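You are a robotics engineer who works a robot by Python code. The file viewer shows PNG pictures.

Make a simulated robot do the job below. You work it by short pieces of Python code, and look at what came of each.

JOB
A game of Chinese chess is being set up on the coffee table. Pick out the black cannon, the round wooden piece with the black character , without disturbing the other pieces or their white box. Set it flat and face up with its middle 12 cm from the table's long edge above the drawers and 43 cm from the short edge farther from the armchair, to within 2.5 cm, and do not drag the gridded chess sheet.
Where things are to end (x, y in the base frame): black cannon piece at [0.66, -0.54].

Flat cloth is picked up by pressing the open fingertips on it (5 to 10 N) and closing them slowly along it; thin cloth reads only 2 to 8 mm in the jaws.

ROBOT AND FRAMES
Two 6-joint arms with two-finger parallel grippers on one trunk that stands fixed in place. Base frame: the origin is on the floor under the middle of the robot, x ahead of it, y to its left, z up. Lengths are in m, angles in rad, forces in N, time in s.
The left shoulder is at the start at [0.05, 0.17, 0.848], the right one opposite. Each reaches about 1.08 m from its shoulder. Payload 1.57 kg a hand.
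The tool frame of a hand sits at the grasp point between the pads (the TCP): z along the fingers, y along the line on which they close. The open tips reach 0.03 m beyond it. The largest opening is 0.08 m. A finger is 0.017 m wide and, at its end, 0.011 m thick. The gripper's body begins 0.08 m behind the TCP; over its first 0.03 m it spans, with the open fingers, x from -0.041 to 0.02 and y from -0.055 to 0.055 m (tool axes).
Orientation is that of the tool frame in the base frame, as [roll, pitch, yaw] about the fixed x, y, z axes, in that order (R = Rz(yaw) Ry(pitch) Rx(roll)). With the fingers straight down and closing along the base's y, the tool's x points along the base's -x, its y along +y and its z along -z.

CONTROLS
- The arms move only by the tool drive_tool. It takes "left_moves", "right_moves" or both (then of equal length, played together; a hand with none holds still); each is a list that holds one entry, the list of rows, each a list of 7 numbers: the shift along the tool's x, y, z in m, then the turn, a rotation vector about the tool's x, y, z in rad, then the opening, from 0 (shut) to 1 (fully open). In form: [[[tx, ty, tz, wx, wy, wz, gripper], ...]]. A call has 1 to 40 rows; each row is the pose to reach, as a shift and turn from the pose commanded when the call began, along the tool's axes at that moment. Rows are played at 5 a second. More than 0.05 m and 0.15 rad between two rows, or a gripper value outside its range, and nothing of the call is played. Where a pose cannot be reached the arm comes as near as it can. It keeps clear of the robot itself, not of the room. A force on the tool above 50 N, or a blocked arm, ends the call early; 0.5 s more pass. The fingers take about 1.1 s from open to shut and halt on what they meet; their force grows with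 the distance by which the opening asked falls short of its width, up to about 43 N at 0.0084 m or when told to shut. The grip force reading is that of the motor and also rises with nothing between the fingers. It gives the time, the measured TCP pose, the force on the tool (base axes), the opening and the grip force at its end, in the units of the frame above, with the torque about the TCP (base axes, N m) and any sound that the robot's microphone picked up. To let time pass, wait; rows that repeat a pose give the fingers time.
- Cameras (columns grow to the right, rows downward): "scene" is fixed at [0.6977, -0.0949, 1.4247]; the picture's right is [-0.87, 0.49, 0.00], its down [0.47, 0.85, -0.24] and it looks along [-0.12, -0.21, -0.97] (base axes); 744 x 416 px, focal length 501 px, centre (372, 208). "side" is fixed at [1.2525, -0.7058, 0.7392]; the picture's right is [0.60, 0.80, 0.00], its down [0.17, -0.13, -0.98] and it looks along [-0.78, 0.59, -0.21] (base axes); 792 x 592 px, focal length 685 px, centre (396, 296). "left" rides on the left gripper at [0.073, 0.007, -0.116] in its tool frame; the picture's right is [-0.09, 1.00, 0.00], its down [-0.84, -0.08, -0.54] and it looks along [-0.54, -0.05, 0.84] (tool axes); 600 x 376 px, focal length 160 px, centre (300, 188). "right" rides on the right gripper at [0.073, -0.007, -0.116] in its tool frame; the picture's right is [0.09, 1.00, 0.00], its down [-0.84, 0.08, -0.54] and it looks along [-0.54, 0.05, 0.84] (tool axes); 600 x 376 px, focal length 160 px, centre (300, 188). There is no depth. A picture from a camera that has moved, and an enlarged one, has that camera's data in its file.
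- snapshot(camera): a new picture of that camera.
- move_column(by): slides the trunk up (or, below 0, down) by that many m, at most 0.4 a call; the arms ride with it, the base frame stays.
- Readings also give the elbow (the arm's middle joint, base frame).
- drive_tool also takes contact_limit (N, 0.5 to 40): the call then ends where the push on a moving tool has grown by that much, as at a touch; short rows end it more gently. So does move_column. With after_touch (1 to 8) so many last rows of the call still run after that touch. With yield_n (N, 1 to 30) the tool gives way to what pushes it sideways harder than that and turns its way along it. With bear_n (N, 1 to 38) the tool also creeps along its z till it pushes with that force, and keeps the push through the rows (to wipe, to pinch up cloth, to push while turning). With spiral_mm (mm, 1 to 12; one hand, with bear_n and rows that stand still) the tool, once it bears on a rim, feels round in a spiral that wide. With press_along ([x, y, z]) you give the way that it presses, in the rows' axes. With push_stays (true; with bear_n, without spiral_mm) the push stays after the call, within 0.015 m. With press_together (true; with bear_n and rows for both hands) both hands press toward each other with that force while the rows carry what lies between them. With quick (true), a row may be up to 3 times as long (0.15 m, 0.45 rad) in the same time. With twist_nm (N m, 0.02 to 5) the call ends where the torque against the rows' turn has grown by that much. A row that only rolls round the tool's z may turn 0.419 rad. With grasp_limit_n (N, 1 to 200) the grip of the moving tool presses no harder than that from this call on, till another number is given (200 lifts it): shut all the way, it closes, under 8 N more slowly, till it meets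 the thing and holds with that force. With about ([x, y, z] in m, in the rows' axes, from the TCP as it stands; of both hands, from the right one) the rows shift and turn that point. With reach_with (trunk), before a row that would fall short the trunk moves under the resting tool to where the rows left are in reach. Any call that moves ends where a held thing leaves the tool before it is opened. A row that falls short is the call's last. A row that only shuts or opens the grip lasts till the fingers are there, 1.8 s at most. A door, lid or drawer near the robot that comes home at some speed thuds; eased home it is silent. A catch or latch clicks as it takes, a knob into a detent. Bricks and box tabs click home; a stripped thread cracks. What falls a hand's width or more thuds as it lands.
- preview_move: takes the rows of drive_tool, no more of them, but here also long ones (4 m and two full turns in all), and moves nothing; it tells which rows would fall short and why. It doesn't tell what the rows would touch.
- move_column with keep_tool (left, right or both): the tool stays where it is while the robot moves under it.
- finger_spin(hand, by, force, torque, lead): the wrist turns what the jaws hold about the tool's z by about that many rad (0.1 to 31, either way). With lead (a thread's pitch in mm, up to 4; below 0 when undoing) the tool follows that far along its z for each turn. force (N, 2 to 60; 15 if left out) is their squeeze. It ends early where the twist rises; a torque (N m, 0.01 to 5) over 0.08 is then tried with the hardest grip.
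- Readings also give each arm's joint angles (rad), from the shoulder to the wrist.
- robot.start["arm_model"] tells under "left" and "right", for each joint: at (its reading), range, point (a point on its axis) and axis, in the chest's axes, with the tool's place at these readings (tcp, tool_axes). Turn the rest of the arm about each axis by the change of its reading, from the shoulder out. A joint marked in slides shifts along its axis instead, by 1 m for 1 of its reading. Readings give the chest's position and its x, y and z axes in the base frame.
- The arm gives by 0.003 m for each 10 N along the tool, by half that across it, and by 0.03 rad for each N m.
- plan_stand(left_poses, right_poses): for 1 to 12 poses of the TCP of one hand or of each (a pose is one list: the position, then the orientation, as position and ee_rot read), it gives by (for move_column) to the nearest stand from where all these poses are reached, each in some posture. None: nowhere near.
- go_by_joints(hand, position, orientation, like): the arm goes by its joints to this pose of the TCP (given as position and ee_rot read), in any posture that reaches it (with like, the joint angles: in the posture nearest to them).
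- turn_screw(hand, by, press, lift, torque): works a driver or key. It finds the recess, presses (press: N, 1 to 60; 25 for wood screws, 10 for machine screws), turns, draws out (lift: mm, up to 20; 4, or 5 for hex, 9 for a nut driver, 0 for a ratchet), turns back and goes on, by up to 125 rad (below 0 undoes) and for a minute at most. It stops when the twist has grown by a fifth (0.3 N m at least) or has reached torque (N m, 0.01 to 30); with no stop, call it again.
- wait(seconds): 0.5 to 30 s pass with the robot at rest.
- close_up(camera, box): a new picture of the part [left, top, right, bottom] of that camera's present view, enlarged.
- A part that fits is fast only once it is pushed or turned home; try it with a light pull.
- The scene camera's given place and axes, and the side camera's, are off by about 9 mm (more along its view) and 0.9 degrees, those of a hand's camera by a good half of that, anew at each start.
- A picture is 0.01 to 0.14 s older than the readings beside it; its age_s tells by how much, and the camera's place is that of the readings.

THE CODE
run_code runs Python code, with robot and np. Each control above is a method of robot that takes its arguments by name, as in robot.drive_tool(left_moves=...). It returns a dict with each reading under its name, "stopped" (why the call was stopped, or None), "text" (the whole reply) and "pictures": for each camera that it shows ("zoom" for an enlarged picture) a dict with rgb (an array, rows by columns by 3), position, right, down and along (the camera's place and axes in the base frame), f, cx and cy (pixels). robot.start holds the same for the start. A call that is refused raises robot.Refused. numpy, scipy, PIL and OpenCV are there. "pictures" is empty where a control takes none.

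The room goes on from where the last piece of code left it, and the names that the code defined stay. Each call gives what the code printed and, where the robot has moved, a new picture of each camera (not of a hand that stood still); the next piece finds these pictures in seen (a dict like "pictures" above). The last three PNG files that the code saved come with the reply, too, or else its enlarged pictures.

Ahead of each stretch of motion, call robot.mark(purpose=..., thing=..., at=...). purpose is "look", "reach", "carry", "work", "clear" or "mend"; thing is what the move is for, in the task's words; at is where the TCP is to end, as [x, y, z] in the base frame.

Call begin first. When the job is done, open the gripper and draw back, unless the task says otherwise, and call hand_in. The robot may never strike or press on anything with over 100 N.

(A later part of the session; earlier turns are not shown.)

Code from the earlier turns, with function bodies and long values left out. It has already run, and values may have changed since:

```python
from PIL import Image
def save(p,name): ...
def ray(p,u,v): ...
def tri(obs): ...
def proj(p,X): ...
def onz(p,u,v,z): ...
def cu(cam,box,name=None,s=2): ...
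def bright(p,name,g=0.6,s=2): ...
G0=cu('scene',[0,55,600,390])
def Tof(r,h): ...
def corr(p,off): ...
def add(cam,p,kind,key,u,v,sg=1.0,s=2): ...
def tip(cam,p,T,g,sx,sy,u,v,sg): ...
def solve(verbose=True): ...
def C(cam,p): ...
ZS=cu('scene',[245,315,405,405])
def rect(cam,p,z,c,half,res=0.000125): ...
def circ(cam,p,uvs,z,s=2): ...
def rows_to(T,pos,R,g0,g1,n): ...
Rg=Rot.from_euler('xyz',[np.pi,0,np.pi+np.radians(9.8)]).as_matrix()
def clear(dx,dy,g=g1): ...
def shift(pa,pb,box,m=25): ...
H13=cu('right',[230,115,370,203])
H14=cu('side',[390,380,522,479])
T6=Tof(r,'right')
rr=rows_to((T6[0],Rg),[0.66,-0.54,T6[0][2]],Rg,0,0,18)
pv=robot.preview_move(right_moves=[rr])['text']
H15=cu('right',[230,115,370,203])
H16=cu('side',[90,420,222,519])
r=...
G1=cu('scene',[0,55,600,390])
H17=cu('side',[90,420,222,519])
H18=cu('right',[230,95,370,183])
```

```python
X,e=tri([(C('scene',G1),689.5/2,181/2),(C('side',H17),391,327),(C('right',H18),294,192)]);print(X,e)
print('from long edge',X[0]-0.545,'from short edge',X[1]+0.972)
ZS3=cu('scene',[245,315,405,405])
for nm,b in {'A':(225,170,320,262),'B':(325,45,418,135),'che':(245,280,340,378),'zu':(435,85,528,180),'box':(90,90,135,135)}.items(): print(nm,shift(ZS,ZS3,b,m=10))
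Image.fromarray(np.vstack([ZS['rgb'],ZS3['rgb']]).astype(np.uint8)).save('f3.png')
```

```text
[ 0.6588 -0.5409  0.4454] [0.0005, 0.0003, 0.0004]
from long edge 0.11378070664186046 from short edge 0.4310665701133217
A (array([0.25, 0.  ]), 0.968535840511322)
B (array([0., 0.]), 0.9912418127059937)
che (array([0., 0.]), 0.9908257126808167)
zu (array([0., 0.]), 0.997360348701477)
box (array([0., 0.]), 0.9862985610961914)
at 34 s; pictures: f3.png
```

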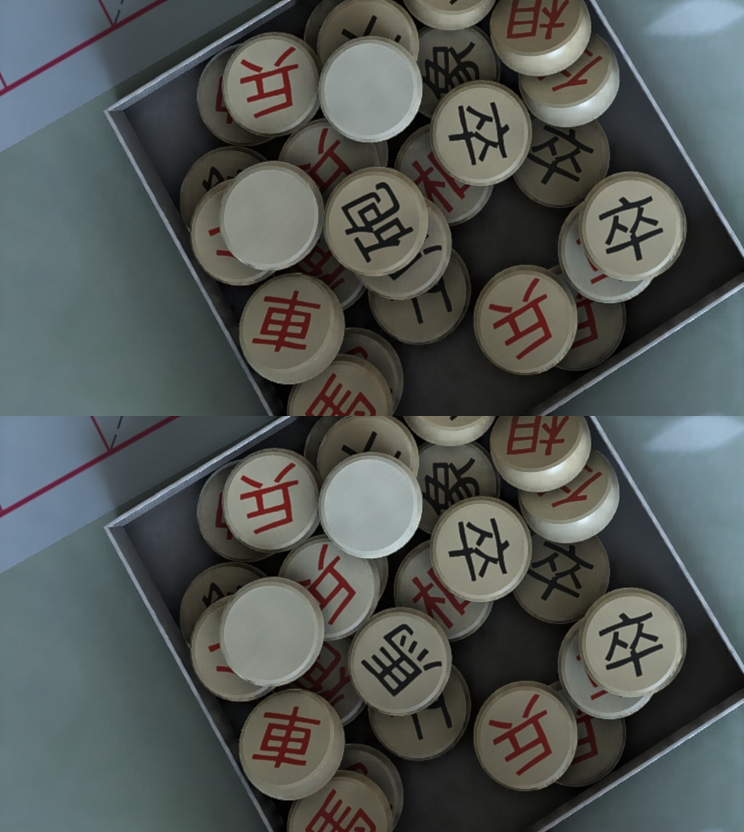

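Request:
hand_in()

```text
Handed in.
```

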